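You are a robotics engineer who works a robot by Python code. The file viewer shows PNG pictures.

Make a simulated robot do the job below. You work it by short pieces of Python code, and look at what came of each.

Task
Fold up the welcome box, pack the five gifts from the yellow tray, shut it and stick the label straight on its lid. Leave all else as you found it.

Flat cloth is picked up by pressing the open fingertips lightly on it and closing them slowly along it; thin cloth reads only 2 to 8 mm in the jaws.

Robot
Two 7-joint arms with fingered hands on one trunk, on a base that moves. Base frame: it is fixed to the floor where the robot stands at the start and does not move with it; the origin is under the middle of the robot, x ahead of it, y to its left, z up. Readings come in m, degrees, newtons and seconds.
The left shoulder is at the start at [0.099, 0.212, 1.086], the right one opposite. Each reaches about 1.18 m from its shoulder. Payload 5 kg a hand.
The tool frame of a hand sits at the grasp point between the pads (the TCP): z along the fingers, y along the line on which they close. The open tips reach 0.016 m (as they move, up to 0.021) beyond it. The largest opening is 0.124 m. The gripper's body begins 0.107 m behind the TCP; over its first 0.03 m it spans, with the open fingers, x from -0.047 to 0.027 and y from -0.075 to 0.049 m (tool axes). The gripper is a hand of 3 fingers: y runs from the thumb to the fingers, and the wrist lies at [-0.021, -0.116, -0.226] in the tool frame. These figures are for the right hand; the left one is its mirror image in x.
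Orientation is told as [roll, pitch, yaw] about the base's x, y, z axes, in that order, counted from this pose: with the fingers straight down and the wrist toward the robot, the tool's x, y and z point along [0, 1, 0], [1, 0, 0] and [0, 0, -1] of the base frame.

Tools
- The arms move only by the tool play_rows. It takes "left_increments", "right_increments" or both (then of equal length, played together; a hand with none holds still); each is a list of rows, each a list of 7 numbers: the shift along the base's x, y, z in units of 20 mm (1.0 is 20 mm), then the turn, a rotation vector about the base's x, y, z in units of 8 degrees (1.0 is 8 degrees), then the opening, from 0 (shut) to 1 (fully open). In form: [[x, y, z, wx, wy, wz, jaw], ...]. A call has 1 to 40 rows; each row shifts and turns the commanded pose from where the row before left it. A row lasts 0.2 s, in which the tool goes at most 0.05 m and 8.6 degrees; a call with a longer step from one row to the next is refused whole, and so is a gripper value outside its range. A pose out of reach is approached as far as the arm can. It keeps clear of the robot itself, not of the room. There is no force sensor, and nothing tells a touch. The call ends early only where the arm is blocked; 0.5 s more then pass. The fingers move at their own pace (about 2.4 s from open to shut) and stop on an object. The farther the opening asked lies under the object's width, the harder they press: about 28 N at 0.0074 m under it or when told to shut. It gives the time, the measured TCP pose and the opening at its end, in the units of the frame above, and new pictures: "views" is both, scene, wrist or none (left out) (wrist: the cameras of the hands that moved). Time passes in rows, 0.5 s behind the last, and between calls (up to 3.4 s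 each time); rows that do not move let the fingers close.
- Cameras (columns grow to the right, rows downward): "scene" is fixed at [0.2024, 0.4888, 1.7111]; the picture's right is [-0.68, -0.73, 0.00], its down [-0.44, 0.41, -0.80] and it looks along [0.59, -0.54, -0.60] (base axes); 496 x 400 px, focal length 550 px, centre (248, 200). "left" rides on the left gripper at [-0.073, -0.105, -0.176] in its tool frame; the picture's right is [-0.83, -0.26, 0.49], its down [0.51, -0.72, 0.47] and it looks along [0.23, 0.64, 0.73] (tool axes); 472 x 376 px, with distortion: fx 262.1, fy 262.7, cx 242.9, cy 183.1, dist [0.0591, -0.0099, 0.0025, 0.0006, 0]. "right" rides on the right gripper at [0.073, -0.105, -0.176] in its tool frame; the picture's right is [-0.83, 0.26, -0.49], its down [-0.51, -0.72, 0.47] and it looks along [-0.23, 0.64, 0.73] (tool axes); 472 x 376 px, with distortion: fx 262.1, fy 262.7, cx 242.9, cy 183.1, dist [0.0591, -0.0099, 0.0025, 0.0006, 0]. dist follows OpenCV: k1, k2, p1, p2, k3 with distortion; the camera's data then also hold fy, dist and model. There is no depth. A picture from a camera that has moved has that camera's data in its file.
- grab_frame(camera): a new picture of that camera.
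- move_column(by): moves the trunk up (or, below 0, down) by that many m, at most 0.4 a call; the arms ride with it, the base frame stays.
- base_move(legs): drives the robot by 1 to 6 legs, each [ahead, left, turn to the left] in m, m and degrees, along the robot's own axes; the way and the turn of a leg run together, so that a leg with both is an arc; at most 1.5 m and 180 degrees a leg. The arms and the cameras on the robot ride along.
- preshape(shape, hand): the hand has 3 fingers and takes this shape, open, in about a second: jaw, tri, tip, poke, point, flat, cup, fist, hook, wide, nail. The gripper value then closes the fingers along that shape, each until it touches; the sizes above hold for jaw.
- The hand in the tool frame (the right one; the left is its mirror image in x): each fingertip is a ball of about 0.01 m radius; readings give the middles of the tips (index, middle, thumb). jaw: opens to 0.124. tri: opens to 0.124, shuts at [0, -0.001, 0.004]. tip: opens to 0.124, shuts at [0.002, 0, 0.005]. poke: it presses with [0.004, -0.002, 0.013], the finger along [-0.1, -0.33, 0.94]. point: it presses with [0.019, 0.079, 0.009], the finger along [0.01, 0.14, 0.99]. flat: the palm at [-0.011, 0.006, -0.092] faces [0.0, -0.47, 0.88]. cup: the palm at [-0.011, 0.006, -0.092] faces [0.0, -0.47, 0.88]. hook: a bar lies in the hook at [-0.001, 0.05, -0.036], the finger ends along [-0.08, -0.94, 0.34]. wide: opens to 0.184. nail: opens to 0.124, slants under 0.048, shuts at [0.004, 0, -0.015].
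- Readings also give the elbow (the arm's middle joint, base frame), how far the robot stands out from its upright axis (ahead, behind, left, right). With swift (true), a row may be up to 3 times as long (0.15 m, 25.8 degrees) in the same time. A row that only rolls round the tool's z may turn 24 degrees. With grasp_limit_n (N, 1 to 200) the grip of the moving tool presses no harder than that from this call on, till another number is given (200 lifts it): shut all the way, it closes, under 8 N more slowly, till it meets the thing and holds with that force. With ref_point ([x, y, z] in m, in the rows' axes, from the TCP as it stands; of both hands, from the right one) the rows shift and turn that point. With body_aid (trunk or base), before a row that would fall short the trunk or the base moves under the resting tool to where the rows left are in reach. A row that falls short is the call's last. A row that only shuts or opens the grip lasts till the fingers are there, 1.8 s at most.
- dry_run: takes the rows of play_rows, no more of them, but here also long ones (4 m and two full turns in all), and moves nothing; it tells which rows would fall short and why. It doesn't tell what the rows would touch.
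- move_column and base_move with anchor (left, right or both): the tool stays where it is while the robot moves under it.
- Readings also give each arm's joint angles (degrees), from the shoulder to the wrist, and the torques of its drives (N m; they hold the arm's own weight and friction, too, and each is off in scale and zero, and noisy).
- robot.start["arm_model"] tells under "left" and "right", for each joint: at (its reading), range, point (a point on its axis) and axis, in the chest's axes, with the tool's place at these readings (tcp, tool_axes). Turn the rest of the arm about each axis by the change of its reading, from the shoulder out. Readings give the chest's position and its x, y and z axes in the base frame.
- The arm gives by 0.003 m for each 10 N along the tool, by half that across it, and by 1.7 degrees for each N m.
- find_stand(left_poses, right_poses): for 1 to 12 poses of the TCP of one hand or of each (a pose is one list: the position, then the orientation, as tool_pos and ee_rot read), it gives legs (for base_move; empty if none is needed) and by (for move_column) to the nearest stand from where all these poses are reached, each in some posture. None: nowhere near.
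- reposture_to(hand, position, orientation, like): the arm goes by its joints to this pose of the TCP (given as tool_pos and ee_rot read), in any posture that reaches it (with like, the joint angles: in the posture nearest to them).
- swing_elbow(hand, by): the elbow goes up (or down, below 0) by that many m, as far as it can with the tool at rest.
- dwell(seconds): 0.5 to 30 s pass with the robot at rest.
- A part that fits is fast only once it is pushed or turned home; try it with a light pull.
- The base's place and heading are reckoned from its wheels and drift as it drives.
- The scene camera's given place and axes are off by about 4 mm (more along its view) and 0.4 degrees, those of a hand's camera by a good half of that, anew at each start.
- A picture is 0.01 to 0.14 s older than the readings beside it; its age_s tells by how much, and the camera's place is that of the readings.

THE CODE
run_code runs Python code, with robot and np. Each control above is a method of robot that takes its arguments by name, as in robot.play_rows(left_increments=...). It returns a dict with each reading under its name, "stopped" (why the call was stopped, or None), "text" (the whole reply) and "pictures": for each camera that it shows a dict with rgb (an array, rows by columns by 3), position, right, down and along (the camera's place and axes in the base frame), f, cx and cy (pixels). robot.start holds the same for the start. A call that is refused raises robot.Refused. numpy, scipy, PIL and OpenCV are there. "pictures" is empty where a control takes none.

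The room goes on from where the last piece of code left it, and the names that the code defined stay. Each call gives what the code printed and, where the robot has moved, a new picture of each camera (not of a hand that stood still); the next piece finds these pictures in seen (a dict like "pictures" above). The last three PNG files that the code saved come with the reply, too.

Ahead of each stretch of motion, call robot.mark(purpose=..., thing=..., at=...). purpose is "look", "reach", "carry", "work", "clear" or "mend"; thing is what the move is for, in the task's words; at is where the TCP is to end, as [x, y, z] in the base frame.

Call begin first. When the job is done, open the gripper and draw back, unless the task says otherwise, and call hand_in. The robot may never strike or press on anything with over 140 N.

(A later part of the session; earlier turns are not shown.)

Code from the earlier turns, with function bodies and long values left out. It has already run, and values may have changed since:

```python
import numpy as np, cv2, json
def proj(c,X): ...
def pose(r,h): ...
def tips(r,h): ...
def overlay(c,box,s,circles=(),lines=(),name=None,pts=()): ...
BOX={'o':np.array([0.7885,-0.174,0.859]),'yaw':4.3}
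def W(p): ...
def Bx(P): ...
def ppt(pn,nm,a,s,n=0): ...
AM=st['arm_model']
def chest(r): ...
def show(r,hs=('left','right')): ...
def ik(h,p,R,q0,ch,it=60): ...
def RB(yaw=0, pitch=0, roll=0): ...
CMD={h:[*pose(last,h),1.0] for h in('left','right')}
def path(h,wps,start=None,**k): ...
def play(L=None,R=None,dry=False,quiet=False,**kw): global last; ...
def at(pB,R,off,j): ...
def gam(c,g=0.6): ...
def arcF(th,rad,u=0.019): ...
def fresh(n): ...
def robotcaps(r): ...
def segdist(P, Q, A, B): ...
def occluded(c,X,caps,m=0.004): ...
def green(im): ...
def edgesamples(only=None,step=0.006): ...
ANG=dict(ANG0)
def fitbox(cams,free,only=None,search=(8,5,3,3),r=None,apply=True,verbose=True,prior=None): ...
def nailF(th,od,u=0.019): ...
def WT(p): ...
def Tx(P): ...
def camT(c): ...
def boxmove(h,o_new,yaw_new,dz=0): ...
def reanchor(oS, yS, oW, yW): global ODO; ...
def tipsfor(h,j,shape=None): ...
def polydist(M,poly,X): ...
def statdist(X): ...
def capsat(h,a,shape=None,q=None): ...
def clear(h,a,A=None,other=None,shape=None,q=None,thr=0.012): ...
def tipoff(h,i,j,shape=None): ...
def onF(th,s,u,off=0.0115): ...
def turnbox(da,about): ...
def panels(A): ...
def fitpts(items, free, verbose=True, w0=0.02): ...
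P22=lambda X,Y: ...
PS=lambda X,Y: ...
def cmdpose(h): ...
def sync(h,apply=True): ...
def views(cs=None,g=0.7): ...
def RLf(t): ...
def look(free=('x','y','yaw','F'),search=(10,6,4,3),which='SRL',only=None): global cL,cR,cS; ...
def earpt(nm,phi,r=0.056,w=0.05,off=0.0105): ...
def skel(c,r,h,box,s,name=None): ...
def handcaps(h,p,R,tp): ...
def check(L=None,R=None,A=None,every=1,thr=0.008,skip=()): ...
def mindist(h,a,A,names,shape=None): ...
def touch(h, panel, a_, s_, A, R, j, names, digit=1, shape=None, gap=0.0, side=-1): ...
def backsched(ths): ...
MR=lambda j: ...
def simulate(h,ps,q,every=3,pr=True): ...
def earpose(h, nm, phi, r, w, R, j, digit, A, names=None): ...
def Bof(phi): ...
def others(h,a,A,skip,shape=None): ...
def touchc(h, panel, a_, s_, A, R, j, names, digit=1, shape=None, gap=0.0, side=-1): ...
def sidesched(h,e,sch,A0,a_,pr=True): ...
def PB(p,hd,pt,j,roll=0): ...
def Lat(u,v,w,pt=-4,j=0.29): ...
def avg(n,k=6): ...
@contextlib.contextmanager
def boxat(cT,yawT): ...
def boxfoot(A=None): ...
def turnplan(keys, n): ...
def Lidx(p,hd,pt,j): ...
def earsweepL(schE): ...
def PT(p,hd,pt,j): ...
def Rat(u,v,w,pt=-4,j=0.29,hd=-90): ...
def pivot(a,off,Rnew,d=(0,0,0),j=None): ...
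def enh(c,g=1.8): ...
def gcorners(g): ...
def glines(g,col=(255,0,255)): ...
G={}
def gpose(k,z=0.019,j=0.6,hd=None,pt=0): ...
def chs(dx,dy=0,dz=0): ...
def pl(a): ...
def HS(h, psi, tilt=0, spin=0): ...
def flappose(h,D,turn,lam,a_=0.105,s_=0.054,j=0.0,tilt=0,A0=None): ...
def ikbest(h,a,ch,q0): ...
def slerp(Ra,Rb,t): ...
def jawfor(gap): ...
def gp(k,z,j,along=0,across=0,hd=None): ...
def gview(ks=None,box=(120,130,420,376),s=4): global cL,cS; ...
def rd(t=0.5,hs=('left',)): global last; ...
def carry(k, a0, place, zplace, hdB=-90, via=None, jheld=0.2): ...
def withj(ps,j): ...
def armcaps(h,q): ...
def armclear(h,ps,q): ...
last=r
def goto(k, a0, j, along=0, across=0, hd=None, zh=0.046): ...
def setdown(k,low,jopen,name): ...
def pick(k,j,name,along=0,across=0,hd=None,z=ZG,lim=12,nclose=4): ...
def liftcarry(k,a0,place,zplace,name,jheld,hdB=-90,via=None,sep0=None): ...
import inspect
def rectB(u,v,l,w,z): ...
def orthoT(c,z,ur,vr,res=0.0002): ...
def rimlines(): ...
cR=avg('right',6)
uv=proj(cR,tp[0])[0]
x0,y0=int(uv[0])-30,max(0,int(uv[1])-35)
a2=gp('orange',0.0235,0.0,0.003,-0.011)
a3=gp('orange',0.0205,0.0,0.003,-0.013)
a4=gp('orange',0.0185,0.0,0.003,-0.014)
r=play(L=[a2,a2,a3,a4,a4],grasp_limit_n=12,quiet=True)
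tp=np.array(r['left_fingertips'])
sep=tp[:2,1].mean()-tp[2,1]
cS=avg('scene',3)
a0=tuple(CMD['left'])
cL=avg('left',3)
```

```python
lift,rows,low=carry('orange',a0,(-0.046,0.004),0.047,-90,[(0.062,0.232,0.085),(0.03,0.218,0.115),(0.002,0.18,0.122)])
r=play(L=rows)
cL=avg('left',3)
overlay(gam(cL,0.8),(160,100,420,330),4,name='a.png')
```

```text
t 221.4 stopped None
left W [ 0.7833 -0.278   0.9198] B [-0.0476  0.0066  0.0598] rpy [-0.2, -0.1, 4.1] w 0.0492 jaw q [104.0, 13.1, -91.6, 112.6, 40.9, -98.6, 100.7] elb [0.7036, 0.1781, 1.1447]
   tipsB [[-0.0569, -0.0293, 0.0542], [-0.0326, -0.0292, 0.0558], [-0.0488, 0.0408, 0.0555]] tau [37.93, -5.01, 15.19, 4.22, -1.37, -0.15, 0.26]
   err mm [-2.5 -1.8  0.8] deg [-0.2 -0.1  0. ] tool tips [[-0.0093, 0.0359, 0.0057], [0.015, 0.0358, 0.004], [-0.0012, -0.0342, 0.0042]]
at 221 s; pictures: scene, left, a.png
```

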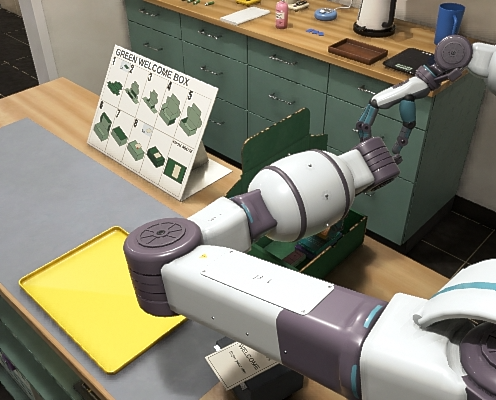

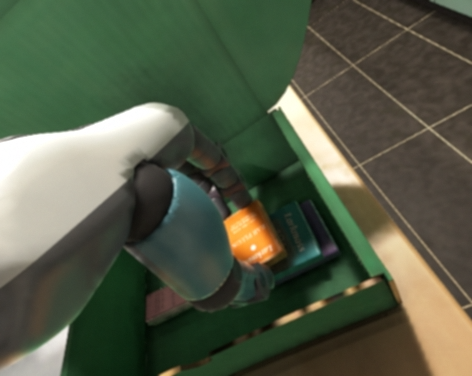

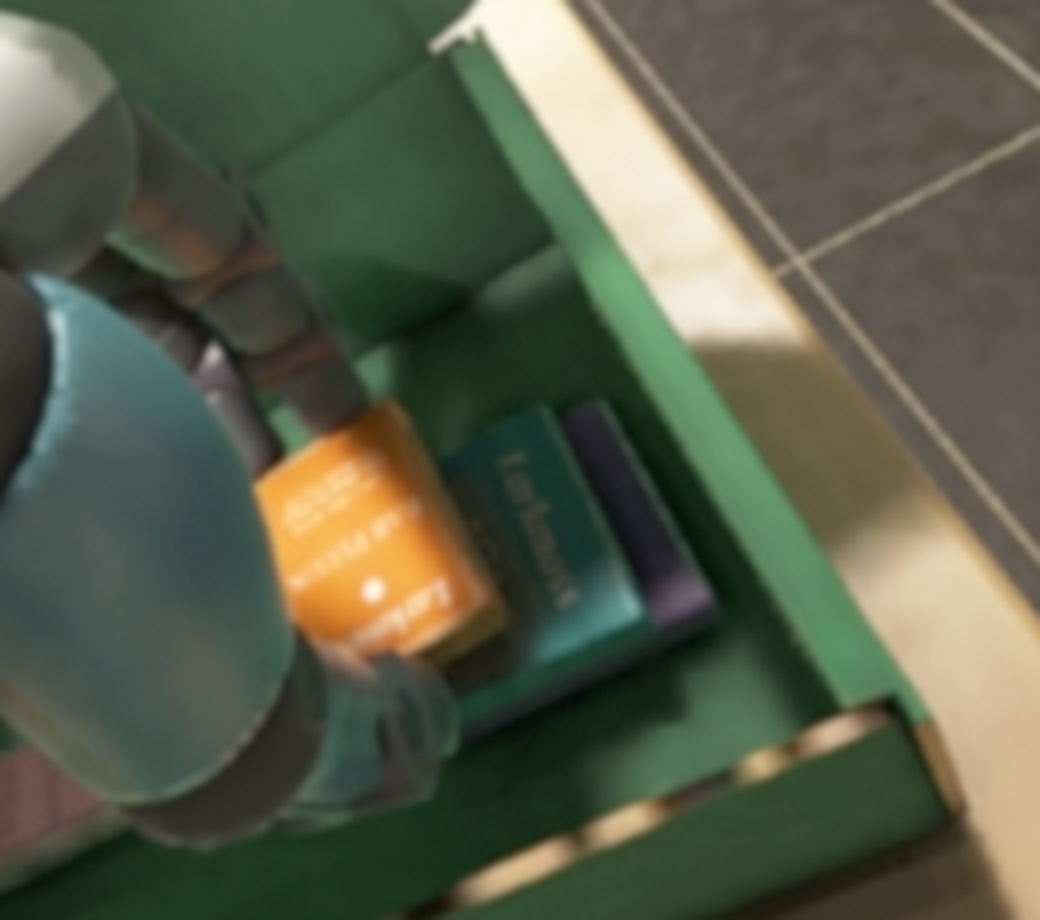

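```python
opn=setdown('orange',low,0.52,'gift: orange')
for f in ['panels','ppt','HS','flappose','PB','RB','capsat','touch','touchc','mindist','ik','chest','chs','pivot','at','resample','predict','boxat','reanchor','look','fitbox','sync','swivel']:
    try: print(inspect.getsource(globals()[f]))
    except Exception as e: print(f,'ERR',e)
print(BOX,ANG)
```

```text
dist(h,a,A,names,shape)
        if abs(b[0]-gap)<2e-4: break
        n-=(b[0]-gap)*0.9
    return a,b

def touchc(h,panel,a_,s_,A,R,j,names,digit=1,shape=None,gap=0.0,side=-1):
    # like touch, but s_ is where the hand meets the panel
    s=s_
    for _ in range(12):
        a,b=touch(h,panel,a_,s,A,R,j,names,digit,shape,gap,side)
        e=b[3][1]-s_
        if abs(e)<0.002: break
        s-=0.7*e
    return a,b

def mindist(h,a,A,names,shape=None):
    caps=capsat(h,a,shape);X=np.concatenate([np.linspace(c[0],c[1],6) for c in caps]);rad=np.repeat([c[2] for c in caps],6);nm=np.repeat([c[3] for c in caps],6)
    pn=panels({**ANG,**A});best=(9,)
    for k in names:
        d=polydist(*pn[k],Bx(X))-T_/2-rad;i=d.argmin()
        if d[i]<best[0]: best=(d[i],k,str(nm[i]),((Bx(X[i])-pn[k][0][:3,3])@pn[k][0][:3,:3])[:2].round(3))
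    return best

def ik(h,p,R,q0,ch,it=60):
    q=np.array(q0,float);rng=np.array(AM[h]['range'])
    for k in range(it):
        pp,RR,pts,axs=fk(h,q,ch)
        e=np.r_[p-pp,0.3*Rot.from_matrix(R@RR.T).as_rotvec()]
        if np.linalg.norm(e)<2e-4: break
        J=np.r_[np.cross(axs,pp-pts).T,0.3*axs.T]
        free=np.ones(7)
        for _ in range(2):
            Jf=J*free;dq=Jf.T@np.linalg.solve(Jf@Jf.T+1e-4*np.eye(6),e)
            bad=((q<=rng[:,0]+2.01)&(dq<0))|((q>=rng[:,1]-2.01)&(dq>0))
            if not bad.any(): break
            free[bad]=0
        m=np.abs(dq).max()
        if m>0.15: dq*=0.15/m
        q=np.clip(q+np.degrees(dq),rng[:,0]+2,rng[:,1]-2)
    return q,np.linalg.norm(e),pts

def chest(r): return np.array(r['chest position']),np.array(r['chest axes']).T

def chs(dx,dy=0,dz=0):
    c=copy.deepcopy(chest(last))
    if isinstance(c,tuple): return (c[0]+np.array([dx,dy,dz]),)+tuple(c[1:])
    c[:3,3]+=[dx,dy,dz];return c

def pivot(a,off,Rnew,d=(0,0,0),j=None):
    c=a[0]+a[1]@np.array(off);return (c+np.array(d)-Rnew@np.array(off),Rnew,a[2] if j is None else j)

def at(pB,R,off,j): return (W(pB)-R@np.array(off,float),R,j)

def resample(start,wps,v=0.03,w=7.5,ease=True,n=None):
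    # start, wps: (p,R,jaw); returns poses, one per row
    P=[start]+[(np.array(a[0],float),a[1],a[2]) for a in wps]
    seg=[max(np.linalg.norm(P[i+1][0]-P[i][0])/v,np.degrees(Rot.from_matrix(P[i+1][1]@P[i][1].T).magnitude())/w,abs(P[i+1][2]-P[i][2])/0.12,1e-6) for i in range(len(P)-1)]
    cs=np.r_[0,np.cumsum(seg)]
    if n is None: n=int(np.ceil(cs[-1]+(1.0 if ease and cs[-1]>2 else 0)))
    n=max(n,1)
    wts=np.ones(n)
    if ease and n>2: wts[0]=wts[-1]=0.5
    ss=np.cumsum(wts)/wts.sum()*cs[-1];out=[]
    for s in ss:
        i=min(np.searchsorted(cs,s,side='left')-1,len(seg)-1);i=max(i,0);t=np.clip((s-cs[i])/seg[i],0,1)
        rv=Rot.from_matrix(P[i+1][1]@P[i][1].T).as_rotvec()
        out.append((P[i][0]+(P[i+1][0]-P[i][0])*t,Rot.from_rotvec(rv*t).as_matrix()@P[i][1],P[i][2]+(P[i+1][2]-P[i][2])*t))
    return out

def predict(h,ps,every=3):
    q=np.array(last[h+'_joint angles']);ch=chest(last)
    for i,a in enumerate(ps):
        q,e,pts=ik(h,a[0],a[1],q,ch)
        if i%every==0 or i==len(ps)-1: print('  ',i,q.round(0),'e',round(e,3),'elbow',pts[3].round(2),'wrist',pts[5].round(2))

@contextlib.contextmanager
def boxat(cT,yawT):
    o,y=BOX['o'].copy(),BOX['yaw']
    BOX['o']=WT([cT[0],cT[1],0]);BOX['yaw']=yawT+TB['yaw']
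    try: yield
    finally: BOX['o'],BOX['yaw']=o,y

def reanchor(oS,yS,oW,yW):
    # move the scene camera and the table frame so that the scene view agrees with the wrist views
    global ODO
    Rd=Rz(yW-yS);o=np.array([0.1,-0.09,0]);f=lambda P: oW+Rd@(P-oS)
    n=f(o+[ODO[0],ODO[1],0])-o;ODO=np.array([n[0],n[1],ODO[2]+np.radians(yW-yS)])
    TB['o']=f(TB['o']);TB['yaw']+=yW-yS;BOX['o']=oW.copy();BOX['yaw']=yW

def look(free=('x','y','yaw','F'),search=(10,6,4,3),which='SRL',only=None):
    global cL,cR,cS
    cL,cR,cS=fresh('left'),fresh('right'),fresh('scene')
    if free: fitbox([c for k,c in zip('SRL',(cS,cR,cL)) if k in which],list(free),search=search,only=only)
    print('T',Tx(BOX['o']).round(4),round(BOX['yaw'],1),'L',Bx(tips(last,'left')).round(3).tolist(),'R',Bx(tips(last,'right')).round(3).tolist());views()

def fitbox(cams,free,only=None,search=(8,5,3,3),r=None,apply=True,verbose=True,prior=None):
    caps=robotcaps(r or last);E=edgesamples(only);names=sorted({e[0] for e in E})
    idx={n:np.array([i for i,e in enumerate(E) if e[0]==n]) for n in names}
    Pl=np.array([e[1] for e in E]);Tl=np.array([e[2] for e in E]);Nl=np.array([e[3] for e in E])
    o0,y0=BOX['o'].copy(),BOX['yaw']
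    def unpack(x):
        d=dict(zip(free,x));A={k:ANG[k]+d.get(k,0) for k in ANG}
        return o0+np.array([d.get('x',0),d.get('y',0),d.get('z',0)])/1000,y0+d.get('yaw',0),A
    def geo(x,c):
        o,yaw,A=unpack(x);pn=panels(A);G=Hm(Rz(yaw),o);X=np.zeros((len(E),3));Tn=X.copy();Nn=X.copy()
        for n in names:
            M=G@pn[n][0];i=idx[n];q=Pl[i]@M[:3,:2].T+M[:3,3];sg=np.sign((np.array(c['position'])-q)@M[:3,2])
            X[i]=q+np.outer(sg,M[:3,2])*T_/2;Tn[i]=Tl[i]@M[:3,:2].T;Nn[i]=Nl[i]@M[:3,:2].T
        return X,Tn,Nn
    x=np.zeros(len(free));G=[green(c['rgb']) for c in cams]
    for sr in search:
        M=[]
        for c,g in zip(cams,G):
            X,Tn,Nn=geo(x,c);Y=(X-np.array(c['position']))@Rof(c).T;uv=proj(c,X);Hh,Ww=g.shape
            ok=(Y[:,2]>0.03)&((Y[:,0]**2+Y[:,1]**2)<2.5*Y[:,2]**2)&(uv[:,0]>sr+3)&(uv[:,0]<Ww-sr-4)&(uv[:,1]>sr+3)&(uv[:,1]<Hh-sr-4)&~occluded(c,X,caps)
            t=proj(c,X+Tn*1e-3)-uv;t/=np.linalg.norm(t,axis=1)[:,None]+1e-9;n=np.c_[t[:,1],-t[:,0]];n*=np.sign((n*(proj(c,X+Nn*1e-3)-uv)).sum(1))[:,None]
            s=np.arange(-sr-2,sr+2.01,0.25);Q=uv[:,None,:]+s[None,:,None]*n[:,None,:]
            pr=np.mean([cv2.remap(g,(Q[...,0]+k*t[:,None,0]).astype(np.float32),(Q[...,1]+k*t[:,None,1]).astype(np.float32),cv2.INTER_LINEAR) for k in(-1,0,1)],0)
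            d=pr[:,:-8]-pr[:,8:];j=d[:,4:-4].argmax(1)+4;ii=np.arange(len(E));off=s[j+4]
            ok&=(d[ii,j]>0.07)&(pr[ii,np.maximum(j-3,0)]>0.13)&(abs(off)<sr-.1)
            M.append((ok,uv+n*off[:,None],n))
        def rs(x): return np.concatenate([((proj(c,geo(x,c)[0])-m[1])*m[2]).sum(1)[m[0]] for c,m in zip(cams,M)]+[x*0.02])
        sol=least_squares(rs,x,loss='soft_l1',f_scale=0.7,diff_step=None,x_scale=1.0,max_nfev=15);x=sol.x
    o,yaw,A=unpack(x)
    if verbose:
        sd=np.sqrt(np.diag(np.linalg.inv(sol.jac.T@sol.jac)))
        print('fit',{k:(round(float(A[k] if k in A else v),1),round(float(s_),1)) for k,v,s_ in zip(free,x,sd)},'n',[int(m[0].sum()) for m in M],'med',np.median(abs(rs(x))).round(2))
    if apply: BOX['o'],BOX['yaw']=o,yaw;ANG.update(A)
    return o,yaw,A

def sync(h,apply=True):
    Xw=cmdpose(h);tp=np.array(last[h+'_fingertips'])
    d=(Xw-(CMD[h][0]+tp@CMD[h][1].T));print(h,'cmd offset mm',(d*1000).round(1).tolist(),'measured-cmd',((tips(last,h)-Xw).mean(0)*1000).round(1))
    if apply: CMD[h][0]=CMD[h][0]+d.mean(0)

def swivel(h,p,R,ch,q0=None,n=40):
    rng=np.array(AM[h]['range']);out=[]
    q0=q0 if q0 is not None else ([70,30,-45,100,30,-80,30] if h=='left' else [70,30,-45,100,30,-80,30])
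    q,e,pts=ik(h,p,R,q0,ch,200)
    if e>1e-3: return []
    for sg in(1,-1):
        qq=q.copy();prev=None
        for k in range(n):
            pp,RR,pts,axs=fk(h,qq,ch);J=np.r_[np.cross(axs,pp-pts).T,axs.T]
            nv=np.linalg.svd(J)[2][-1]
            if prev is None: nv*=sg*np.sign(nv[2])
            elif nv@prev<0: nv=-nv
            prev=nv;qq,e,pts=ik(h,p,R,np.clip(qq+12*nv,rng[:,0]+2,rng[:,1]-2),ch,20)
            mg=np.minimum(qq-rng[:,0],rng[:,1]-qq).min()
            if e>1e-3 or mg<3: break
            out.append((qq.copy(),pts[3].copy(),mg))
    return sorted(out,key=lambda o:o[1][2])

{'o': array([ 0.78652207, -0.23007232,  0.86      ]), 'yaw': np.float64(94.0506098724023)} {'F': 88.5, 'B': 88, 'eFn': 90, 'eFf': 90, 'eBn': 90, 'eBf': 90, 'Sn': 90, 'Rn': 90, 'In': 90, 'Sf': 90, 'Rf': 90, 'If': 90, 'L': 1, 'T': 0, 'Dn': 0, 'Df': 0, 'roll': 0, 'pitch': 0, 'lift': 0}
at 224 s; pictures: scene, left
```

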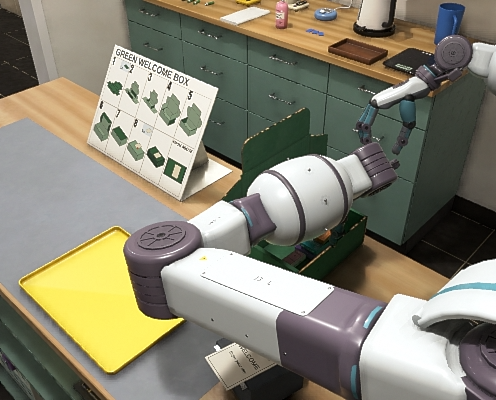

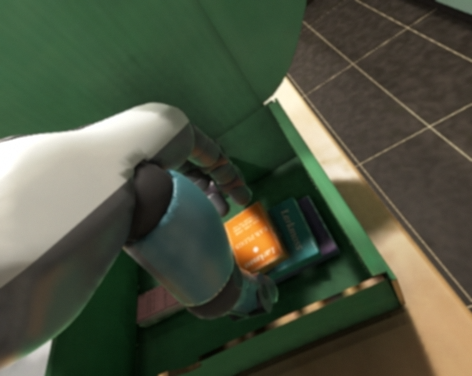

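```python
show(last,['left','right'])
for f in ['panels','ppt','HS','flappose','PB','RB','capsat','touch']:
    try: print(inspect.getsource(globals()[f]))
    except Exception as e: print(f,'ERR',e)
print(AM['left']['range'],AM['right']['range'])
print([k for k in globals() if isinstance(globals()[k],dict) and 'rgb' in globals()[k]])
import os;print([f for f in os.listdir('.') if f.endswith('png')])
```

```text
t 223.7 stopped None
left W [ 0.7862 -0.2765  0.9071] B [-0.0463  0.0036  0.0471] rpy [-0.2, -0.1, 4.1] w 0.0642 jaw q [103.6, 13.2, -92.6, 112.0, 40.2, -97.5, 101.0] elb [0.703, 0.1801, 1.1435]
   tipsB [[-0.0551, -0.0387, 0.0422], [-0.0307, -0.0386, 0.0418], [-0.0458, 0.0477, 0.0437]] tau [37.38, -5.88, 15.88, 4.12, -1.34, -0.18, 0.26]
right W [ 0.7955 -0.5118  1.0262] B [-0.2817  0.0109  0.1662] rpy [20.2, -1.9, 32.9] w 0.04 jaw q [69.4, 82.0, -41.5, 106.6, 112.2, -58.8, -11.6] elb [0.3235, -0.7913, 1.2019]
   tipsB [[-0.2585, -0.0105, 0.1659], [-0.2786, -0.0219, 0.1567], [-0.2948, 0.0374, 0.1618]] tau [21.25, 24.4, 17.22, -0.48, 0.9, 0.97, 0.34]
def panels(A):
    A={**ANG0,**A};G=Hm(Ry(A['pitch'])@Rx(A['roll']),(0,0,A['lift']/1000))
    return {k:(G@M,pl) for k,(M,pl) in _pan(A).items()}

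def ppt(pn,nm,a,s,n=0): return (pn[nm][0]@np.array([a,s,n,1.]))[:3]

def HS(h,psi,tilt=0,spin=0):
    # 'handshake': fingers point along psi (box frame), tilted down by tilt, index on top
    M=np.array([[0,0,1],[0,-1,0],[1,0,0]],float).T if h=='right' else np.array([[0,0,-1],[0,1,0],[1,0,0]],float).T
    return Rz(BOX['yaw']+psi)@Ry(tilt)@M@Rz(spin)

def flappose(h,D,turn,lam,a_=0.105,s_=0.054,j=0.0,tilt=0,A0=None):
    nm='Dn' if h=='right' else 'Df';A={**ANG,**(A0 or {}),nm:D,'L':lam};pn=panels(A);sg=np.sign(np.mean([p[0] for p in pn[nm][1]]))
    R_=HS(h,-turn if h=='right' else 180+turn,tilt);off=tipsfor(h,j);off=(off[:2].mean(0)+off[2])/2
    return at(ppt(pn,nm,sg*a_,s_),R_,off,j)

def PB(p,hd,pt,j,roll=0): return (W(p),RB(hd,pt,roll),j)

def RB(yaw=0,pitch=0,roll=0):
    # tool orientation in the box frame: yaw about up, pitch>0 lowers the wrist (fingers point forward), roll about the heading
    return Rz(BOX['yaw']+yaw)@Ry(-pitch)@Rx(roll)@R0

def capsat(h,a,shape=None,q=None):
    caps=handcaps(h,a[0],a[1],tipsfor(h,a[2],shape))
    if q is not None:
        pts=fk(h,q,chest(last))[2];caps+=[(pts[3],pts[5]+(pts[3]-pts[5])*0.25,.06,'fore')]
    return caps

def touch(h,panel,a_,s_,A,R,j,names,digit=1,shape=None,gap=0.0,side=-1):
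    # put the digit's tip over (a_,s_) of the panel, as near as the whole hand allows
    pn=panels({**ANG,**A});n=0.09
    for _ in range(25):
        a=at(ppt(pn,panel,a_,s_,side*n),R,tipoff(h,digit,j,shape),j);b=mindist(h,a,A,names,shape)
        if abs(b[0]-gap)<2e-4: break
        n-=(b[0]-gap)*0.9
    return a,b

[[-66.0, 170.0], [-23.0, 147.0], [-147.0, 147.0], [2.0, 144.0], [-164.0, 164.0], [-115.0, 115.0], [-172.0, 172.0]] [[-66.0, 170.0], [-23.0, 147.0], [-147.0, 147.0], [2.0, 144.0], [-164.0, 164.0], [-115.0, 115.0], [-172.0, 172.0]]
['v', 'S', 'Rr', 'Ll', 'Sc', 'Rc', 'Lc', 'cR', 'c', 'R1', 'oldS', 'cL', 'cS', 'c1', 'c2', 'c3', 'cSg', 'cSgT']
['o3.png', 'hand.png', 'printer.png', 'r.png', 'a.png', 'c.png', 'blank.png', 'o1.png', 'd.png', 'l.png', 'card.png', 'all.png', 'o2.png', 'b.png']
at 224 s; pictures: none, as the robot has not moved
```

```python
cS=avg('scene',10)
overlay(cS,(80,35,230,205),7,name='a.png')
for j in(0,0.1,0.3,0.5,0.7,1.0): print(j,tipsfor('right',j).round(4).tolist())
```

```text
0 [[0.008, 0.01, 0.005], [-0.016, 0.01, 0.005], [0.0, -0.011, 0.004]]
0.1 [[0.0082, 0.0158, 0.0049], [-0.0157, 0.016, 0.0049], [0.0, -0.017, 0.0038]]
0.3 [[0.0084, 0.0272, 0.0048], [-0.0151, 0.0278, 0.0046], [0.0, -0.0291, 0.0035]]
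0.5 [[0.0087, 0.0393, 0.0048], [-0.0149, 0.0401, 0.0047], [0.0, -0.0413, 0.0032]]
0.7 [[0.0088, 0.052, 0.0047], [-0.0152, 0.0526, 0.005], [0.0001, -0.0536, 0.003]]
1.0 [[0.0091, 0.071, 0.0046], [-0.0155, 0.0715, 0.0056], [0.0003, -0.0722, 0.0027]]
at 224 s; pictures: a.png
```

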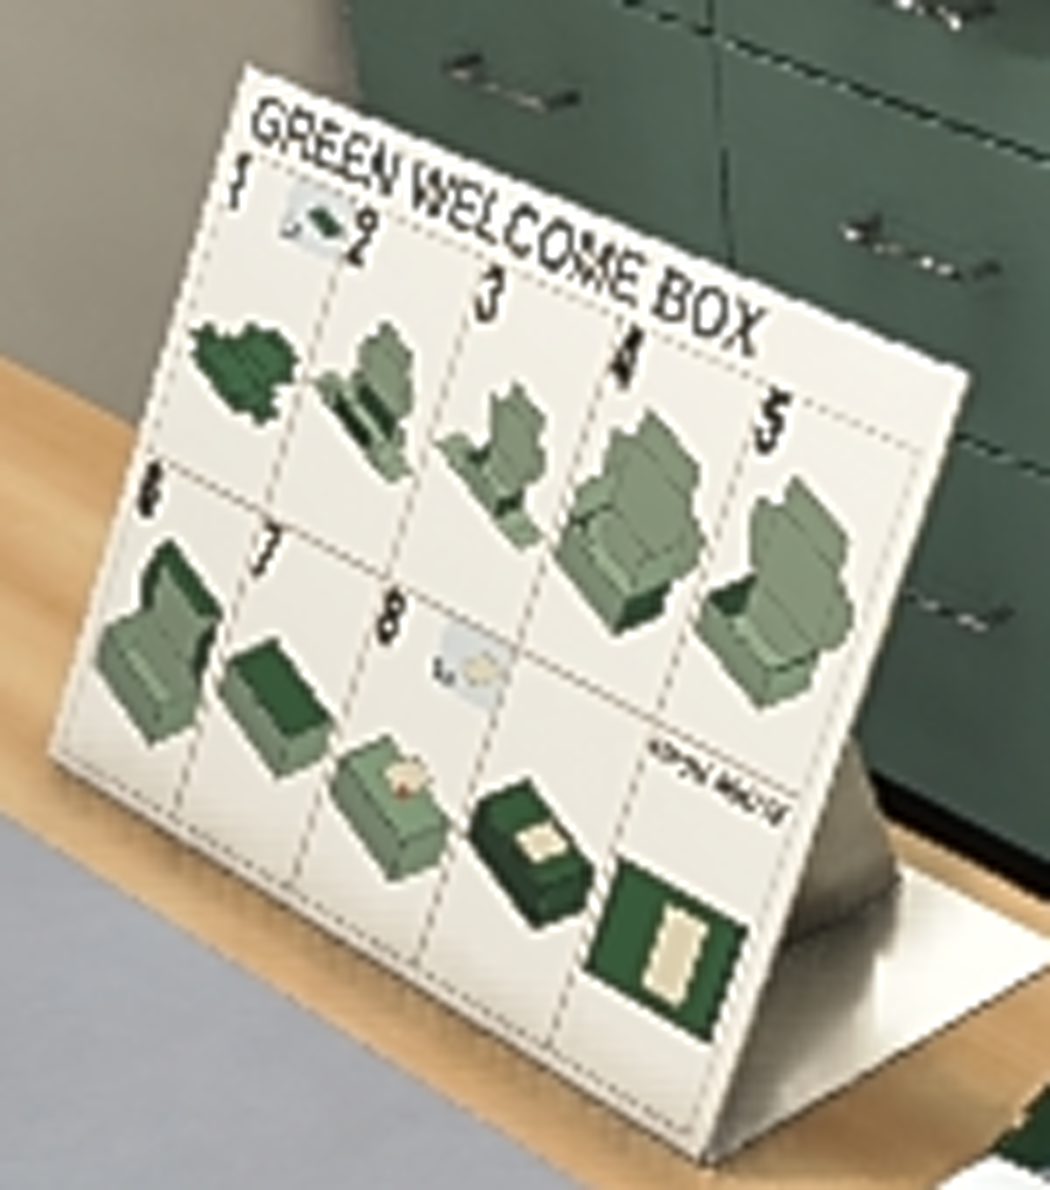

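View card.png

```text
The path card.png is not an absolute path, it should start with `/`. Maybe you meant /card.png?
```

```python
import contextlib,copy
@contextlib.contextmanager
def shifted(d):
    # pretend that the base (and trunk) has moved by d with the hands riding along
    global last
    l0=last;c0={h:[np.array(CMD[h][0]),CMD[h][1].copy(),CMD[h][2]] for h in CMD}
    last=dict(last);last['chest position']=(np.array(last['chest position'])+d).tolist()
    for h in CMD: CMD[h][0]=CMD[h][0]+d
    try: yield
    finally:
        last=l0
        for h in CMD: CMD[h]=c0[h]
def pinchoff(h,j=0.0):
    o=tipsfor(h,j);return (o[:2].mean(0)+o[2])/2
def tuckpose(h,T,pitch,lam=1,s=0.058,j=0.0,a=0.0,hd=-90):
    pn=panels({**ANG,'T':T,'L':lam});return at(ppt(pn,'T',a,s),RB(hd,pitch),pinchoff(h),j)
def simarm(h,rows,q,every=4,verbose=True):
    ch=chest(last);rng=np.array(AM[h]['range']);out=[];mg=999;em=0;ac=9;dq=0
    for i,p in enumerate(rows):
        q1,e,pts=ik(h,p[0],p[1],q,ch);dq=max(dq,np.abs(q1-q).max());q=q1
        X=np.r_[np.linspace(pts[3],pts[5],8),np.linspace(pts[1],pts[3],6)];d=statdist(X);c=min(d[k].min() for k in('table','label','dispenser'))-0.07
        m=np.minimum(q-rng[:,0],rng[:,1]-q).min();mg=min(mg,m);em=max(em,e);ac=min(ac,c)
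        if verbose and(i%every==0 or i==len(rows)-1): print('  ',i,q.round(0).tolist(),'e',round(e,3),'elb',pts[3].round(2).tolist(),'wr',pts[5].round(2).tolist(),'clr',round(c,3))
    return q,dict(margin=round(mg),err=round(em,4),clear=round(ac,3),dq=round(dq))
print(chest(last)[0],last.get('stands out'),[k for k in last if 'left' not in k and 'right' not in k])
TP=[(0,0),(8,14),(18,26),(30,37),(43,48),(56,58),(69,66),(82,72),(94,76),(104,79),(112,80)]
up=(W([-0.046,0.006,0.125]),RB(-90,0),0.4)
qL0=ik('left',up[0],up[1],np.array(last['left_joint angles']),chest(last))[0]
for d in([0,0,0],[-0.1,-0.1,0],[-0.17,-0.1,0],[-0.22,-0.1,0]):
    d=np.array(d,float);print('base',d)
    with shifted(d):
        st=(up[0]+d,up[1],up[2])
        hov=tuckpose('left',0,0,s=0.095,j=0.3)
        rows=path('left',[(W([-0.02,-0.02,0.325]),hov[1],0.3),hov],start=st,v=0.04)+[tuckpose('left',T,p) for T,p in TP]
        print(simarm('left',rows,qL0,every=5)[1])
```

```text
[ 0.2241 -0.1058  1.2587] [0.708, 0.26, 0.354, 0.762] ['stopped', 'text', 'clock', 'robot x, y, heading', 'stands out', 'chest position', 'chest axes', 'pictures']
base [0. 0. 0.]
   0 [109.0, 13.0, -86.0, 114.0, 48.0, -103.0, 99.0] e 0.0 elb [0.71, 0.18, 1.2] wr [0.67, -0.26, 1.23] clr 0.197
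   5 [121.0, 15.0, -74.0, 109.0, 61.0, -108.0, 89.0] e 0.0 elb [0.71, 0.2, 1.29] wr [0.7, -0.23, 1.41] clr 0.274
   10 [120.0, 18.0, -87.0, 120.0, 33.0, -105.0, 96.0] e 0.0 elb [0.71, 0.22, 1.29] wr [0.65, -0.22, 1.3] clr 0.27
   15 [156.0, -21.0, -143.0, 125.0, 37.0, -113.0, 164.0] e 0.025 elb [0.6, -0.09, 1.51] wr [0.57, -0.22, 1.09] clr 0.158
   18 [153.0, -21.0, -145.0, 123.0, 33.0, -113.0, 163.0] e 0.068 elb [0.61, -0.09, 1.49] wr [0.58, -0.22, 1.07] clr 0.14
{'margin': 2, 'err': np.float64(0.0684), 'clear': np.float64(0.14), 'dq': 29}
base [-0.1 -0.1  0. ]
   0 [109.0, 14.0, -86.0, 114.0, 48.0, -102.0, 98.0] e 0.0 elb [0.61, 0.09, 1.19] wr [0.58, -0.35, 1.22] clr 0.186
   5 [118.0, 23.0, -77.0, 108.0, 58.0, -100.0, 83.0] e 0.0 elb [0.6, 0.16, 1.27] wr [0.66, -0.27, 1.36] clr 0.262
   10 [118.0, 26.0, -77.0, 97.0, 58.0, -93.0, 71.0] e 0.0 elb [0.59, 0.18, 1.27] wr [0.75, -0.21, 1.38] clr 0.268
   15 [113.0, 30.0, -100.0, 124.0, -13.0, -100.0, 98.0] e 0.0 elb [0.57, 0.21, 1.22] wr [0.57, -0.23, 1.15] clr 0.179
   20 [108.0, 26.0, -114.0, 116.0, -43.0, -108.0, 105.0] e 0.0 elb [0.58, 0.18, 1.17] wr [0.57, -0.23, 1.0] clr 0.068
{'margin': 7, 'err': np.float64(0.0), 'clear': np.float64(0.068), 'dq': 15}
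base [-0.17 -0.1   0.  ]
   0 [109.0, 14.0, -86.0, 113.0, 48.0, -101.0, 98.0] e 0.0 elb [0.54, 0.09, 1.19] wr [0.51, -0.36, 1.22] clr 0.189
   5 [117.0, 21.0, -79.0, 103.0, 56.0, -96.0, 80.0] e 0.0 elb [0.53, 0.15, 1.26] wr [0.63, -0.28, 1.35] clr 0.257
   10 [121.0, 21.0, -77.0, 83.0, 59.0, -89.0, 62.0] e 0.0 elb [0.53, 0.15, 1.3] wr [0.76, -0.21, 1.42] clr 0.292
   15 [113.0, 30.0, -93.0, 114.0, 1.0, -88.0, 93.0] e 0.0 elb [0.51, 0.21, 1.23] wr [0.58, -0.23, 1.2] clr 0.214
   20 [106.0, 26.0, -108.0, 109.0, -42.0, -98.0, 106.0] e 0.0 elb [0.51, 0.19, 1.16] wr [0.57, -0.23, 1.01] clr 0.08
   21 [105.0, 26.0, -109.0, 107.0, -43.0, -99.0, 107.0] e 0.0 elb [0.51, 0.18, 1.15] wr [0.57, -0.23, 1.0] clr 0.068
{'margin': 14, 'err': np.float64(0.0), 'clear': np.float64(0.068), 'dq': 15}
base [-0.22 -0.1   0.  ]
   0 [109.0, 14.0, -87.0, 113.0, 47.0, -101.0, 98.0] e 0.0 elb [0.49, 0.08, 1.19] wr [0.46, -0.36, 1.22] clr 0.194
   5 [116.0, 20.0, -80.0, 100.0, 55.0, -94.0, 80.0] e 0.0 elb [0.48, 0.14, 1.26] wr [0.59, -0.29, 1.33] clr 0.259
   10 [121.0, 19.0, -77.0, 76.0, 59.0, -87.0, 59.0] e 0.0 elb [0.48, 0.13, 1.3] wr [0.74, -0.22, 1.42] clr 0.3
   15 [115.0, 28.0, -88.0, 103.0, 16.0, -80.0, 85.0] e 0.0 elb [0.46, 0.19, 1.24] wr [0.61, -0.22, 1.26] clr 0.247
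   20 [105.0, 26.0, -103.0, 104.0, -38.0, -91.0, 106.0] e 0.0 elb [0.46, 0.19, 1.16] wr [0.56, -0.23, 1.03] clr 0.103
   22 [104.0, 25.0, -105.0, 100.0, -43.0, -92.0, 109.0] e 0.0 elb [0.46, 0.18, 1.14] wr [0.57, -0.23, 1.0] clr 0.068
{'margin': 14, 'err': np.float64(0.0), 'clear': np.float64(0.068), 'dq': 15}
at 224 s; pictures: none, as the robot has not moved
```

```python
FP=[(0,0,1),(8,14,1),(19,26,2),(32,38,3),(46,48,5),(60,55,7),(74,60,10),(88,63,13),(99,64,16),(99,64,24),(98,64,32),(97,64,40),(96,64,47)]
d=np.array([-0.17,-0.1,0])
with shifted(d):
    st=(up[0]+d,up[1],up[2]);hov=tuckpose('left',0,0,s=0.095,j=0.3)
    rows=path('left',[(W([-0.02,-0.02,0.325]),hov[1],0.3),hov],start=st,v=0.04)+[tuckpose('left',T,p) for T,p in TP]
    qL1,_=simarm('left',rows,qL0,verbose=False)
    rel=tuckpose('left',74,72,j=0.25);out=tuckpose('left',72,72,s=0.11,j=0.3)
    for tilt in(0,15):
        print('tilt',tilt)
        for h in('left','right'):
            pre=flappose(h,0,0,1,s_=0.10,j=0.3,tilt=tilt)
            if h=='left':
                mid=(W([0.17,0.03,0.23]),slerp(out[1],pre[1],0.6),0.3)
                rw=path(h,[rel,out,mid,pre],start=rows[-1],v=0.04);q=qL1
            else:
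                rw=path(h,[pre],v=0.04);q=np.array(last['right_joint angles'])
            n0=len(rw)
            rw+=[flappose(h,D,t,l,tilt=tilt) for D,t,l in FP]
            print(h,n0,simarm(h,rw,q,every=4)[1])
```

```text
tilt 0
   0 [106.0, 27.0, -108.0, 109.0, -41.0, -98.0, 106.0] e 0.0 elb [0.51, 0.19, 1.16] wr [0.57, -0.23, 1.01] clr 0.084
   4 [108.0, 33.0, -102.0, 123.0, -30.0, -97.0, 103.0] e 0.0 elb [0.49, 0.23, 1.18] wr [0.51, -0.2, 1.1] clr 0.146
   8 [106.0, 51.0, -97.0, 129.0, -21.0, -71.0, 126.0] e 0.0 elb [0.39, 0.36, 1.19] wr [0.51, -0.07, 1.12] clr 0.141
   12 [102.0, 67.0, -92.0, 125.0, -21.0, -37.0, 151.0] e 0.0 elb [0.29, 0.43, 1.19] wr [0.54, 0.07, 1.12] clr 0.113
   16 [78.0, 62.0, -63.0, 104.0, -24.0, 1.0, 170.0] e 0.0 elb [0.28, 0.41, 1.1] wr [0.65, 0.16, 1.07] clr 0.062
   20 [77.0, 52.0, -60.0, 89.0, -13.0, 18.0, 170.0] e 0.0 elb [0.33, 0.36, 1.06] wr [0.73, 0.16, 1.02] clr 0.031
   24 [56.0, 42.0, -45.0, 117.0, -28.0, -54.0, 162.0] e 0.0 elb [0.28, 0.3, 0.94] wr [0.56, -0.03, 1.02] clr 0.022
   28 [54.0, 28.0, -49.0, 118.0, -43.0, -76.0, 158.0] e 0.0 elb [0.3, 0.21, 0.88] wr [0.53, -0.15, 1.01] clr 0.035
   32 [49.0, 29.0, -51.0, 118.0, -49.0, -76.0, 163.0] e 0.0 elb [0.26, 0.22, 0.86] wr [0.49, -0.15, 0.96] clr 0.017
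left 20 {'margin': 2, 'err': np.float64(0.0001), 'clear': np.float64(0.013), 'dq': 21}
   0 [70.0, 80.0, -41.0, 104.0, 114.0, -59.0, -11.0] e 0.0 elb [0.16, -0.88, 1.19] wr [0.59, -0.76, 1.22] clr 0.446
   4 [71.0, 64.0, -41.0, 89.0, 125.0, -57.0, -2.0] e 0.0 elb [0.25, -0.84, 1.11] wr [0.69, -0.76, 1.15] clr 0.399
   8 [71.0, 49.0, -38.0, 75.0, 136.0, -50.0, 5.0] e 0.0 elb [0.32, -0.76, 1.03] wr [0.76, -0.7, 1.06] clr 0.311
   12 [66.0, 48.0, -41.0, 89.0, 133.0, -19.0, 16.0] e 0.0 elb [0.31, -0.76, 1.0] wr [0.72, -0.6, 1.02] clr 0.201
   16 [80.0, 54.0, -76.0, 116.0, 151.0, 58.0, 6.0] e 0.0 elb [0.33, -0.79, 1.08] wr [0.57, -0.42, 1.02] clr 0.093
   20 [77.0, 48.0, -77.0, 119.0, 148.0, 76.0, 3.0] e 0.0 elb [0.34, -0.75, 1.04] wr [0.53, -0.35, 1.0] clr 0.067
   23 [73.0, 49.0, -79.0, 119.0, 143.0, 77.0, 6.0] e 0.0 elb [0.33, -0.75, 1.02] wr [0.51, -0.35, 0.96] clr 0.026
right 11 {'margin': 13, 'err': np.float64(0.0001), 'clear': np.float64(0.026), 'dq': 25}
tilt 15
   0 [106.0, 27.0, -108.0, 109.0, -41.0, -98.0, 106.0] e 0.0 elb [0.51, 0.19, 1.16] wr [0.57, -0.23, 1.01] clr 0.085
   4 [108.0, 34.0, -101.0, 123.0, -28.0, -96.0, 104.0] e 0.0 elb [0.49, 0.24, 1.18] wr [0.51, -0.19, 1.1] clr 0.149
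   8 [107.0, 54.0, -95.0, 130.0, -14.0, -67.0, 123.0] e 0.0 elb [0.38, 0.37, 1.2] wr [0.51, -0.05, 1.14] clr 0.151
   12 [106.0, 67.0, -93.0, 121.0, -3.0, -29.0, 139.0] e 0.0 elb [0.29, 0.43, 1.21] wr [0.57, 0.1, 1.14] clr 0.134
   16 [110.0, 61.0, -101.0, 94.0, 12.0, 11.0, 149.0] e 0.0 elb [0.34, 0.41, 1.21] wr [0.71, 0.19, 1.09] clr 0.101
   20 [83.0, 58.0, -69.0, 111.0, 3.0, -30.0, 152.0] e 0.0 elb [0.32, 0.39, 1.11] wr [0.62, 0.08, 1.08] clr 0.078
   24 [76.0, 42.0, -67.0, 122.0, -15.0, -86.0, 159.0] e 0.0 elb [0.37, 0.3, 1.01] wr [0.54, -0.11, 1.08] clr 0.075
   28 [73.0, 37.0, -70.0, 123.0, -21.0, -94.0, 161.0] e 0.0 elb [0.37, 0.27, 0.98] wr [0.51, -0.15, 1.04] clr 0.068
   30 [71.0, 38.0, -71.0, 122.0, -24.0, -94.0, 163.0] e 0.0 elb [0.36, 0.27, 0.97] wr [0.49, -0.15, 1.02] clr 0.07
left 18 {'margin': 9, 'err': np.float64(0.0001), 'clear': np.float64(0.066), 'dq': 22}
   0 [70.0, 80.0, -41.0, 105.0, 113.0, -59.0, -10.0] e 0.0 elb [0.17, -0.88, 1.19] wr [0.59, -0.76, 1.22] clr 0.445
   4 [74.0, 63.0, -42.0, 90.0, 118.0, -56.0, 3.0] e 0.0 elb [0.26, -0.83, 1.11] wr [0.69, -0.74, 1.16] clr 0.395
   8 [75.0, 48.0, -41.0, 76.0, 124.0, -47.0, 13.0] e 0.0 elb [0.34, -0.76, 1.05] wr [0.78, -0.68, 1.09] clr 0.311
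   12 [69.0, 54.0, -47.0, 102.0, 47.0, -20.0, 99.0] e 0.0 elb [0.3, -0.79, 1.05] wr [0.67, -0.55, 1.08] clr 0.212
   16 [48.0, 29.0, -26.0, 121.0, -12.0, -63.0, 125.0] e 0.0 elb [0.26, -0.63, 0.86] wr [0.56, -0.39, 1.08] clr 0.101
   20 [43.0, 25.0, -28.0, 124.0, -22.0, -66.0, 128.0] e 0.0 elb [0.23, -0.61, 0.84] wr [0.52, -0.35, 1.04] clr 0.075
   22 [39.0, 26.0, -29.0, 123.0, -25.0, -64.0, 130.0] e 0.0 elb [0.2, -0.61, 0.83] wr [0.51, -0.35, 1.02] clr 0.066
right 10 {'margin': 20, 'err': np.float64(0.0002), 'clear': np.float64(0.066), 'dq': 59}
at 224 s; pictures: none, as the robot has not moved
```

```python
FP=[(0,12,1,25),(8,21,1,25),(19,31,2,25),(32,41,3,25),(46,50,5,25),(60,56,7,24),(74,61,10,22),(88,63,13,20),(99,64,16,18),(99,64,24,14),(98,64,32,10),(97,64,40,7),(96,64,47,5)]
for d in (np.array([-0.17,-0.1,0]),np.array([-0.22,-0.11,0])):
  with shifted(d):
    st=(up[0]+d,up[1],up[2]);hov=tuckpose('left',0,0,s=0.095,j=0.3)
    rows=path('left',[(W([-0.02,-0.02,0.325]),hov[1],0.3),hov],start=st,v=0.04)+[tuckpose('left',T,p) for T,p in TP]
    qL1,_=simarm('left',rows,qL0,verbose=False)
    rel=tuckpose('left',74,72,j=0.25);out=tuckpose('left',72,72,s=0.11,j=0.3);Q={};RW={}
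    for h in('left','right'):
        pre=flappose(h,0,12,1,s_=0.10,j=0.3,tilt=25)
        if h=='left':
            mid=(W([0.17,0.03,0.23]),slerp(out[1],pre[1],0.6),0.3)
            rw=path(h,[rel,out,mid,pre],start=rows[-1],v=0.04);q=qL1
        else:
            rw=path(h,[pre],v=0.04);q=np.array(last['right_joint angles'])
        Q[h],s_=simarm(h,rw,q,every=5);print(h,s_)
        RW[h]=[flappose(h,D,t,l,tilt=ti) for D,t,l,ti in FP]
        print(h,simarm(h,RW[h],Q[h],every=2)[1])
    for h in Q: last[h+'_joint angles']=Q[h]
    check(L=RW['left'],R=RW['right'],A=[{'Dn':D,'Df':D,'L':l,'T':74} for D,t,l,ti in FP],thr=0.015,skip=('Dn','Df'))
```

```text
0 [106.0, 27.0, -108.0, 109.0, -41.0, -98.0, 106.0] e 0.0 elb [0.51, 0.19, 1.16] wr [0.57, -0.23, 1.01] clr 0.084
   5 [107.0, 37.0, -99.0, 126.0, -25.0, -93.0, 107.0] e 0.0 elb [0.47, 0.27, 1.18] wr [0.5, -0.17, 1.11] clr 0.151
   10 [105.0, 62.0, -92.0, 130.0, -4.0, -58.0, 128.0] e 0.0 elb [0.32, 0.41, 1.2] wr [0.51, 0.01, 1.15] clr 0.157
   15 [113.0, 62.0, -101.0, 104.0, 30.0, -12.0, 129.0] e 0.0 elb [0.32, 0.41, 1.23] wr [0.67, 0.15, 1.13] clr 0.123
   16 [117.0, 61.0, -106.0, 101.0, 36.0, -7.0, 128.0] e 0.0 elb [0.33, 0.41, 1.24] wr [0.68, 0.16, 1.12] clr 0.12
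left {'margin': 13, 'err': np.float64(0.0001), 'clear': np.float64(0.084), 'dq': 10}
   0 [112.0, 58.0, -99.0, 102.0, 33.0, -12.0, 129.0] e 0.0 elb [0.35, 0.39, 1.22] wr [0.69, 0.12, 1.12] clr 0.118
   2 [96.0, 58.0, -81.0, 114.0, 13.0, -43.0, 147.0] e 0.0 elb [0.34, 0.39, 1.16] wr [0.62, 0.05, 1.12] clr 0.117
   4 [93.0, 51.0, -79.0, 121.0, 4.0, -74.0, 157.0] e 0.0 elb [0.38, 0.35, 1.12] wr [0.57, -0.05, 1.12] clr 0.121
   6 [90.0, 43.0, -80.0, 122.0, -3.0, -92.0, 164.0] e 0.0 elb [0.41, 0.31, 1.09] wr [0.54, -0.11, 1.1] clr 0.108
   8 [88.0, 39.0, -81.0, 121.0, -9.0, -97.0, 167.0] e 0.0 elb [0.42, 0.28, 1.07] wr [0.53, -0.15, 1.08] clr 0.09
   10 [77.0, 39.0, -77.0, 122.0, -24.0, -94.0, 170.0] e 0.0 elb [0.39, 0.28, 1.01] wr [0.51, -0.15, 1.02] clr 0.066
   12 [66.0, 37.0, -70.0, 120.0, -36.0, -89.0, 170.0] e 0.0 elb [0.34, 0.27, 0.95] wr [0.49, -0.15, 0.98] clr 0.043
left {'margin': 2, 'err': np.float64(0.0001), 'clear': np.float64(0.043), 'dq': 16}
   0 [70.0, 80.0, -42.0, 105.0, 112.0, -58.0, -9.0] e 0.0 elb [0.16, -0.88, 1.19] wr [0.59, -0.76, 1.22] clr 0.444
   5 [75.0, 61.0, -44.0, 93.0, 107.0, -44.0, 21.0] e 0.0 elb [0.28, -0.83, 1.1] wr [0.69, -0.69, 1.16] clr 0.357
   8 [77.0, 53.0, -48.0, 88.0, 100.0, -33.0, 40.0] e 0.0 elb [0.33, -0.78, 1.08] wr [0.74, -0.63, 1.12] clr 0.295
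right {'margin': 39, 'err': np.float64(0.0), 'clear': np.float64(0.295), 'dq': 8}
   0 [79.0, 52.0, -51.0, 91.0, 92.0, -30.0, 49.0] e 0.0 elb [0.34, -0.78, 1.08] wr [0.74, -0.59, 1.12] clr 0.266
   2 [71.0, 53.0, -45.0, 106.0, 39.0, -36.0, 103.0] e 0.0 elb [0.31, -0.78, 1.05] wr [0.66, -0.53, 1.12] clr 0.23
   4 [62.0, 45.0, -38.0, 117.0, 10.0, -60.0, 124.0] e 0.0 elb [0.3, -0.74, 0.98] wr [0.6, -0.44, 1.12] clr 0.188
   6 [58.0, 38.0, -38.0, 121.0, -6.0, -73.0, 132.0] e 0.0 elb [0.3, -0.69, 0.93] wr [0.56, -0.38, 1.1] clr 0.139
   8 [56.0, 34.0, -40.0, 122.0, -15.0, -75.0, 136.0] e 0.0 elb [0.3, -0.67, 0.91] wr [0.55, -0.34, 1.08] clr 0.109
   10 [48.0, 35.0, -39.0, 123.0, -26.0, -67.0, 146.0] e 0.0 elb [0.25, -0.67, 0.88] wr [0.52, -0.35, 1.02] clr 0.076
   12 [43.0, 35.0, -39.0, 121.0, -36.0, -61.0, 154.0] e 0.0 elb [0.22, -0.67, 0.87] wr [0.51, -0.35, 0.98] clr 0.039
right {'margin': 18, 'err': np.float64(0.0001), 'clear': np.float64(0.039), 'dq': 30}
12  L {T: (thb0, 13), Sf: (mid2, 12), Rf: (mid2, 12), If: (mid2, 12)} R {T: (thb0, 13), Sn: (mid2, 12), Rn: (mid2, 12), In: (mid2, 12)}
rows 13 worst 12 ('left', [66.0, 37.0, -70.0, 120.0, -36.0, -89.0, 170.0], [0.34, 0.27, 0.95]) ('right', [43.0, 35.0, -39.0, 121.0, -36.0, -61.0, 154.0], [0.22, -0.67, 0.87])
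   0 [104.0, 27.0, -104.0, 102.0, -42.0, -91.0, 107.0] e 0.0 elb [0.45, 0.18, 1.14] wr [0.57, -0.23, 1.01] clr 0.084
   5 [106.0, 38.0, -96.0, 119.0, -24.0, -86.0, 108.0] e 0.0 elb [0.41, 0.26, 1.17] wr [0.5, -0.17, 1.11] clr 0.156
   10 [104.0, 60.0, -88.0, 123.0, -2.0, -53.0, 126.0] e 0.0 elb [0.29, 0.39, 1.19] wr [0.51, 0.01, 1.15] clr 0.157
   15 [117.0, 58.0, -105.0, 95.0, 39.0, -7.0, 123.0] e 0.0 elb [0.31, 0.38, 1.24] wr [0.67, 0.15, 1.13] clr 0.123
   16 [122.0, 56.0, -114.0, 92.0, 45.0, -1.0, 123.0] e 0.0 elb [0.32, 0.37, 1.27] wr [0.68, 0.16, 1.12] clr 0.12
left {'margin': 20, 'err': np.float64(0.0001), 'clear': np.float64(0.084), 'dq': 13}
   0 [116.0, 54.0, -105.0, 93.0, 43.0, -7.0, 122.0] e 0.0 elb [0.33, 0.36, 1.24] wr [0.69, 0.12, 1.12] clr 0.118
   2 [95.0, 54.0, -77.0, 106.0, 17.0, -39.0, 141.0] e 0.0 elb [0.31, 0.36, 1.14] wr [0.62, 0.05, 1.12] clr 0.117
   4 [91.0, 48.0, -74.0, 114.0, 5.0, -69.0, 153.0] e 0.0 elb [0.34, 0.33, 1.11] wr [0.57, -0.05, 1.12] clr 0.12
   6 [88.0, 42.0, -75.0, 115.0, -3.0, -86.0, 160.0] e 0.0 elb [0.36, 0.29, 1.08] wr [0.54, -0.11, 1.1] clr 0.113
   8 [86.0, 38.0, -76.0, 115.0, -9.0, -91.0, 164.0] e 0.0 elb [0.37, 0.26, 1.06] wr [0.53, -0.15, 1.08] clr 0.101
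   10 [79.0, 38.0, -75.0, 116.0, -22.0, -89.0, 170.0] e 0.0 elb [0.34, 0.26, 1.01] wr [0.51, -0.15, 1.02] clr 0.083
   12 [67.0, 36.0, -67.0, 114.0, -34.0, -83.0, 170.0] e 0.0 elb [0.3, 0.25, 0.95] wr [0.49, -0.15, 0.98] clr 0.044
left {'margin': 2, 'err': np.float64(0.0), 'clear': np.float64(0.044), 'dq': 20}
   0 [70.0, 80.0, -41.0, 105.0, 112.0, -59.0, -9.0] e 0.0 elb [0.11, -0.89, 1.19] wr [0.54, -0.77, 1.22] clr 0.449
   5 [76.0, 61.0, -43.0, 91.0, 107.0, -50.0, 14.0] e 0.0 elb [0.23, -0.84, 1.11] wr [0.65, -0.71, 1.17] clr 0.383
   10 [81.0, 47.0, -47.0, 79.0, 100.0, -36.0, 36.0] e 0.0 elb [0.32, -0.76, 1.07] wr [0.74, -0.63, 1.12] clr 0.295
right {'margin': 39, 'err': np.float64(0.0), 'clear': np.float64(0.295), 'dq': 5}
   0 [82.0, 45.0, -50.0, 82.0, 94.0, -33.0, 43.0] e 0.0 elb [0.33, -0.75, 1.07] wr [0.74, -0.59, 1.12] clr 0.266
   2 [75.0, 48.0, -48.0, 98.0, 42.0, -35.0, 99.0] e 0.0 elb [0.29, -0.77, 1.05] wr [0.66, -0.53, 1.12] clr 0.23
   4 [66.0, 41.0, -39.0, 109.0, 11.0, -58.0, 121.0] e 0.0 elb [0.29, -0.72, 0.98] wr [0.6, -0.44, 1.12] clr 0.186
   6 [62.0, 34.0, -39.0, 114.0, -5.0, -70.0, 131.0] e 0.0 elb [0.28, -0.68, 0.94] wr [0.56, -0.38, 1.1] clr 0.139
   8 [60.0, 31.0, -40.0, 115.0, -14.0, -72.0, 135.0] e 0.0 elb [0.28, -0.65, 0.91] wr [0.55, -0.34, 1.08] clr 0.111
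   10 [53.0, 31.0, -40.0, 116.0, -25.0, -64.0, 145.0] e 0.0 elb [0.23, -0.66, 0.89] wr [0.52, -0.35, 1.02] clr 0.077
   12 [47.0, 31.0, -39.0, 114.0, -34.0, -58.0, 153.0] e 0.0 elb [0.2, -0.65, 0.87] wr [0.51, -0.35, 0.98] clr 0.039
right {'margin': 19, 'err': np.float64(0.0), 'clear': np.float64(0.039), 'dq': 29}
12  L {T: (thb0, 13), Sf: (mid2, 12), Rf: (mid2, 12), If: (mid2, 12)} R {T: (thb0, 13), Sn: (mid2, 12), Rn: (mid2, 12), In: (mid2, 12)}
rows 13 worst 12 ('left', [67.0, 36.0, -67.0, 114.0, -34.0, -83.0, 170.0], [0.3, 0.25, 0.95]) ('right', [47.0, 31.0, -39.0, 114.0, -34.0, -58.0, 153.0], [0.2, -0.65, 0.87])
at 224 s; pictures: none, as the robot has not moved
```

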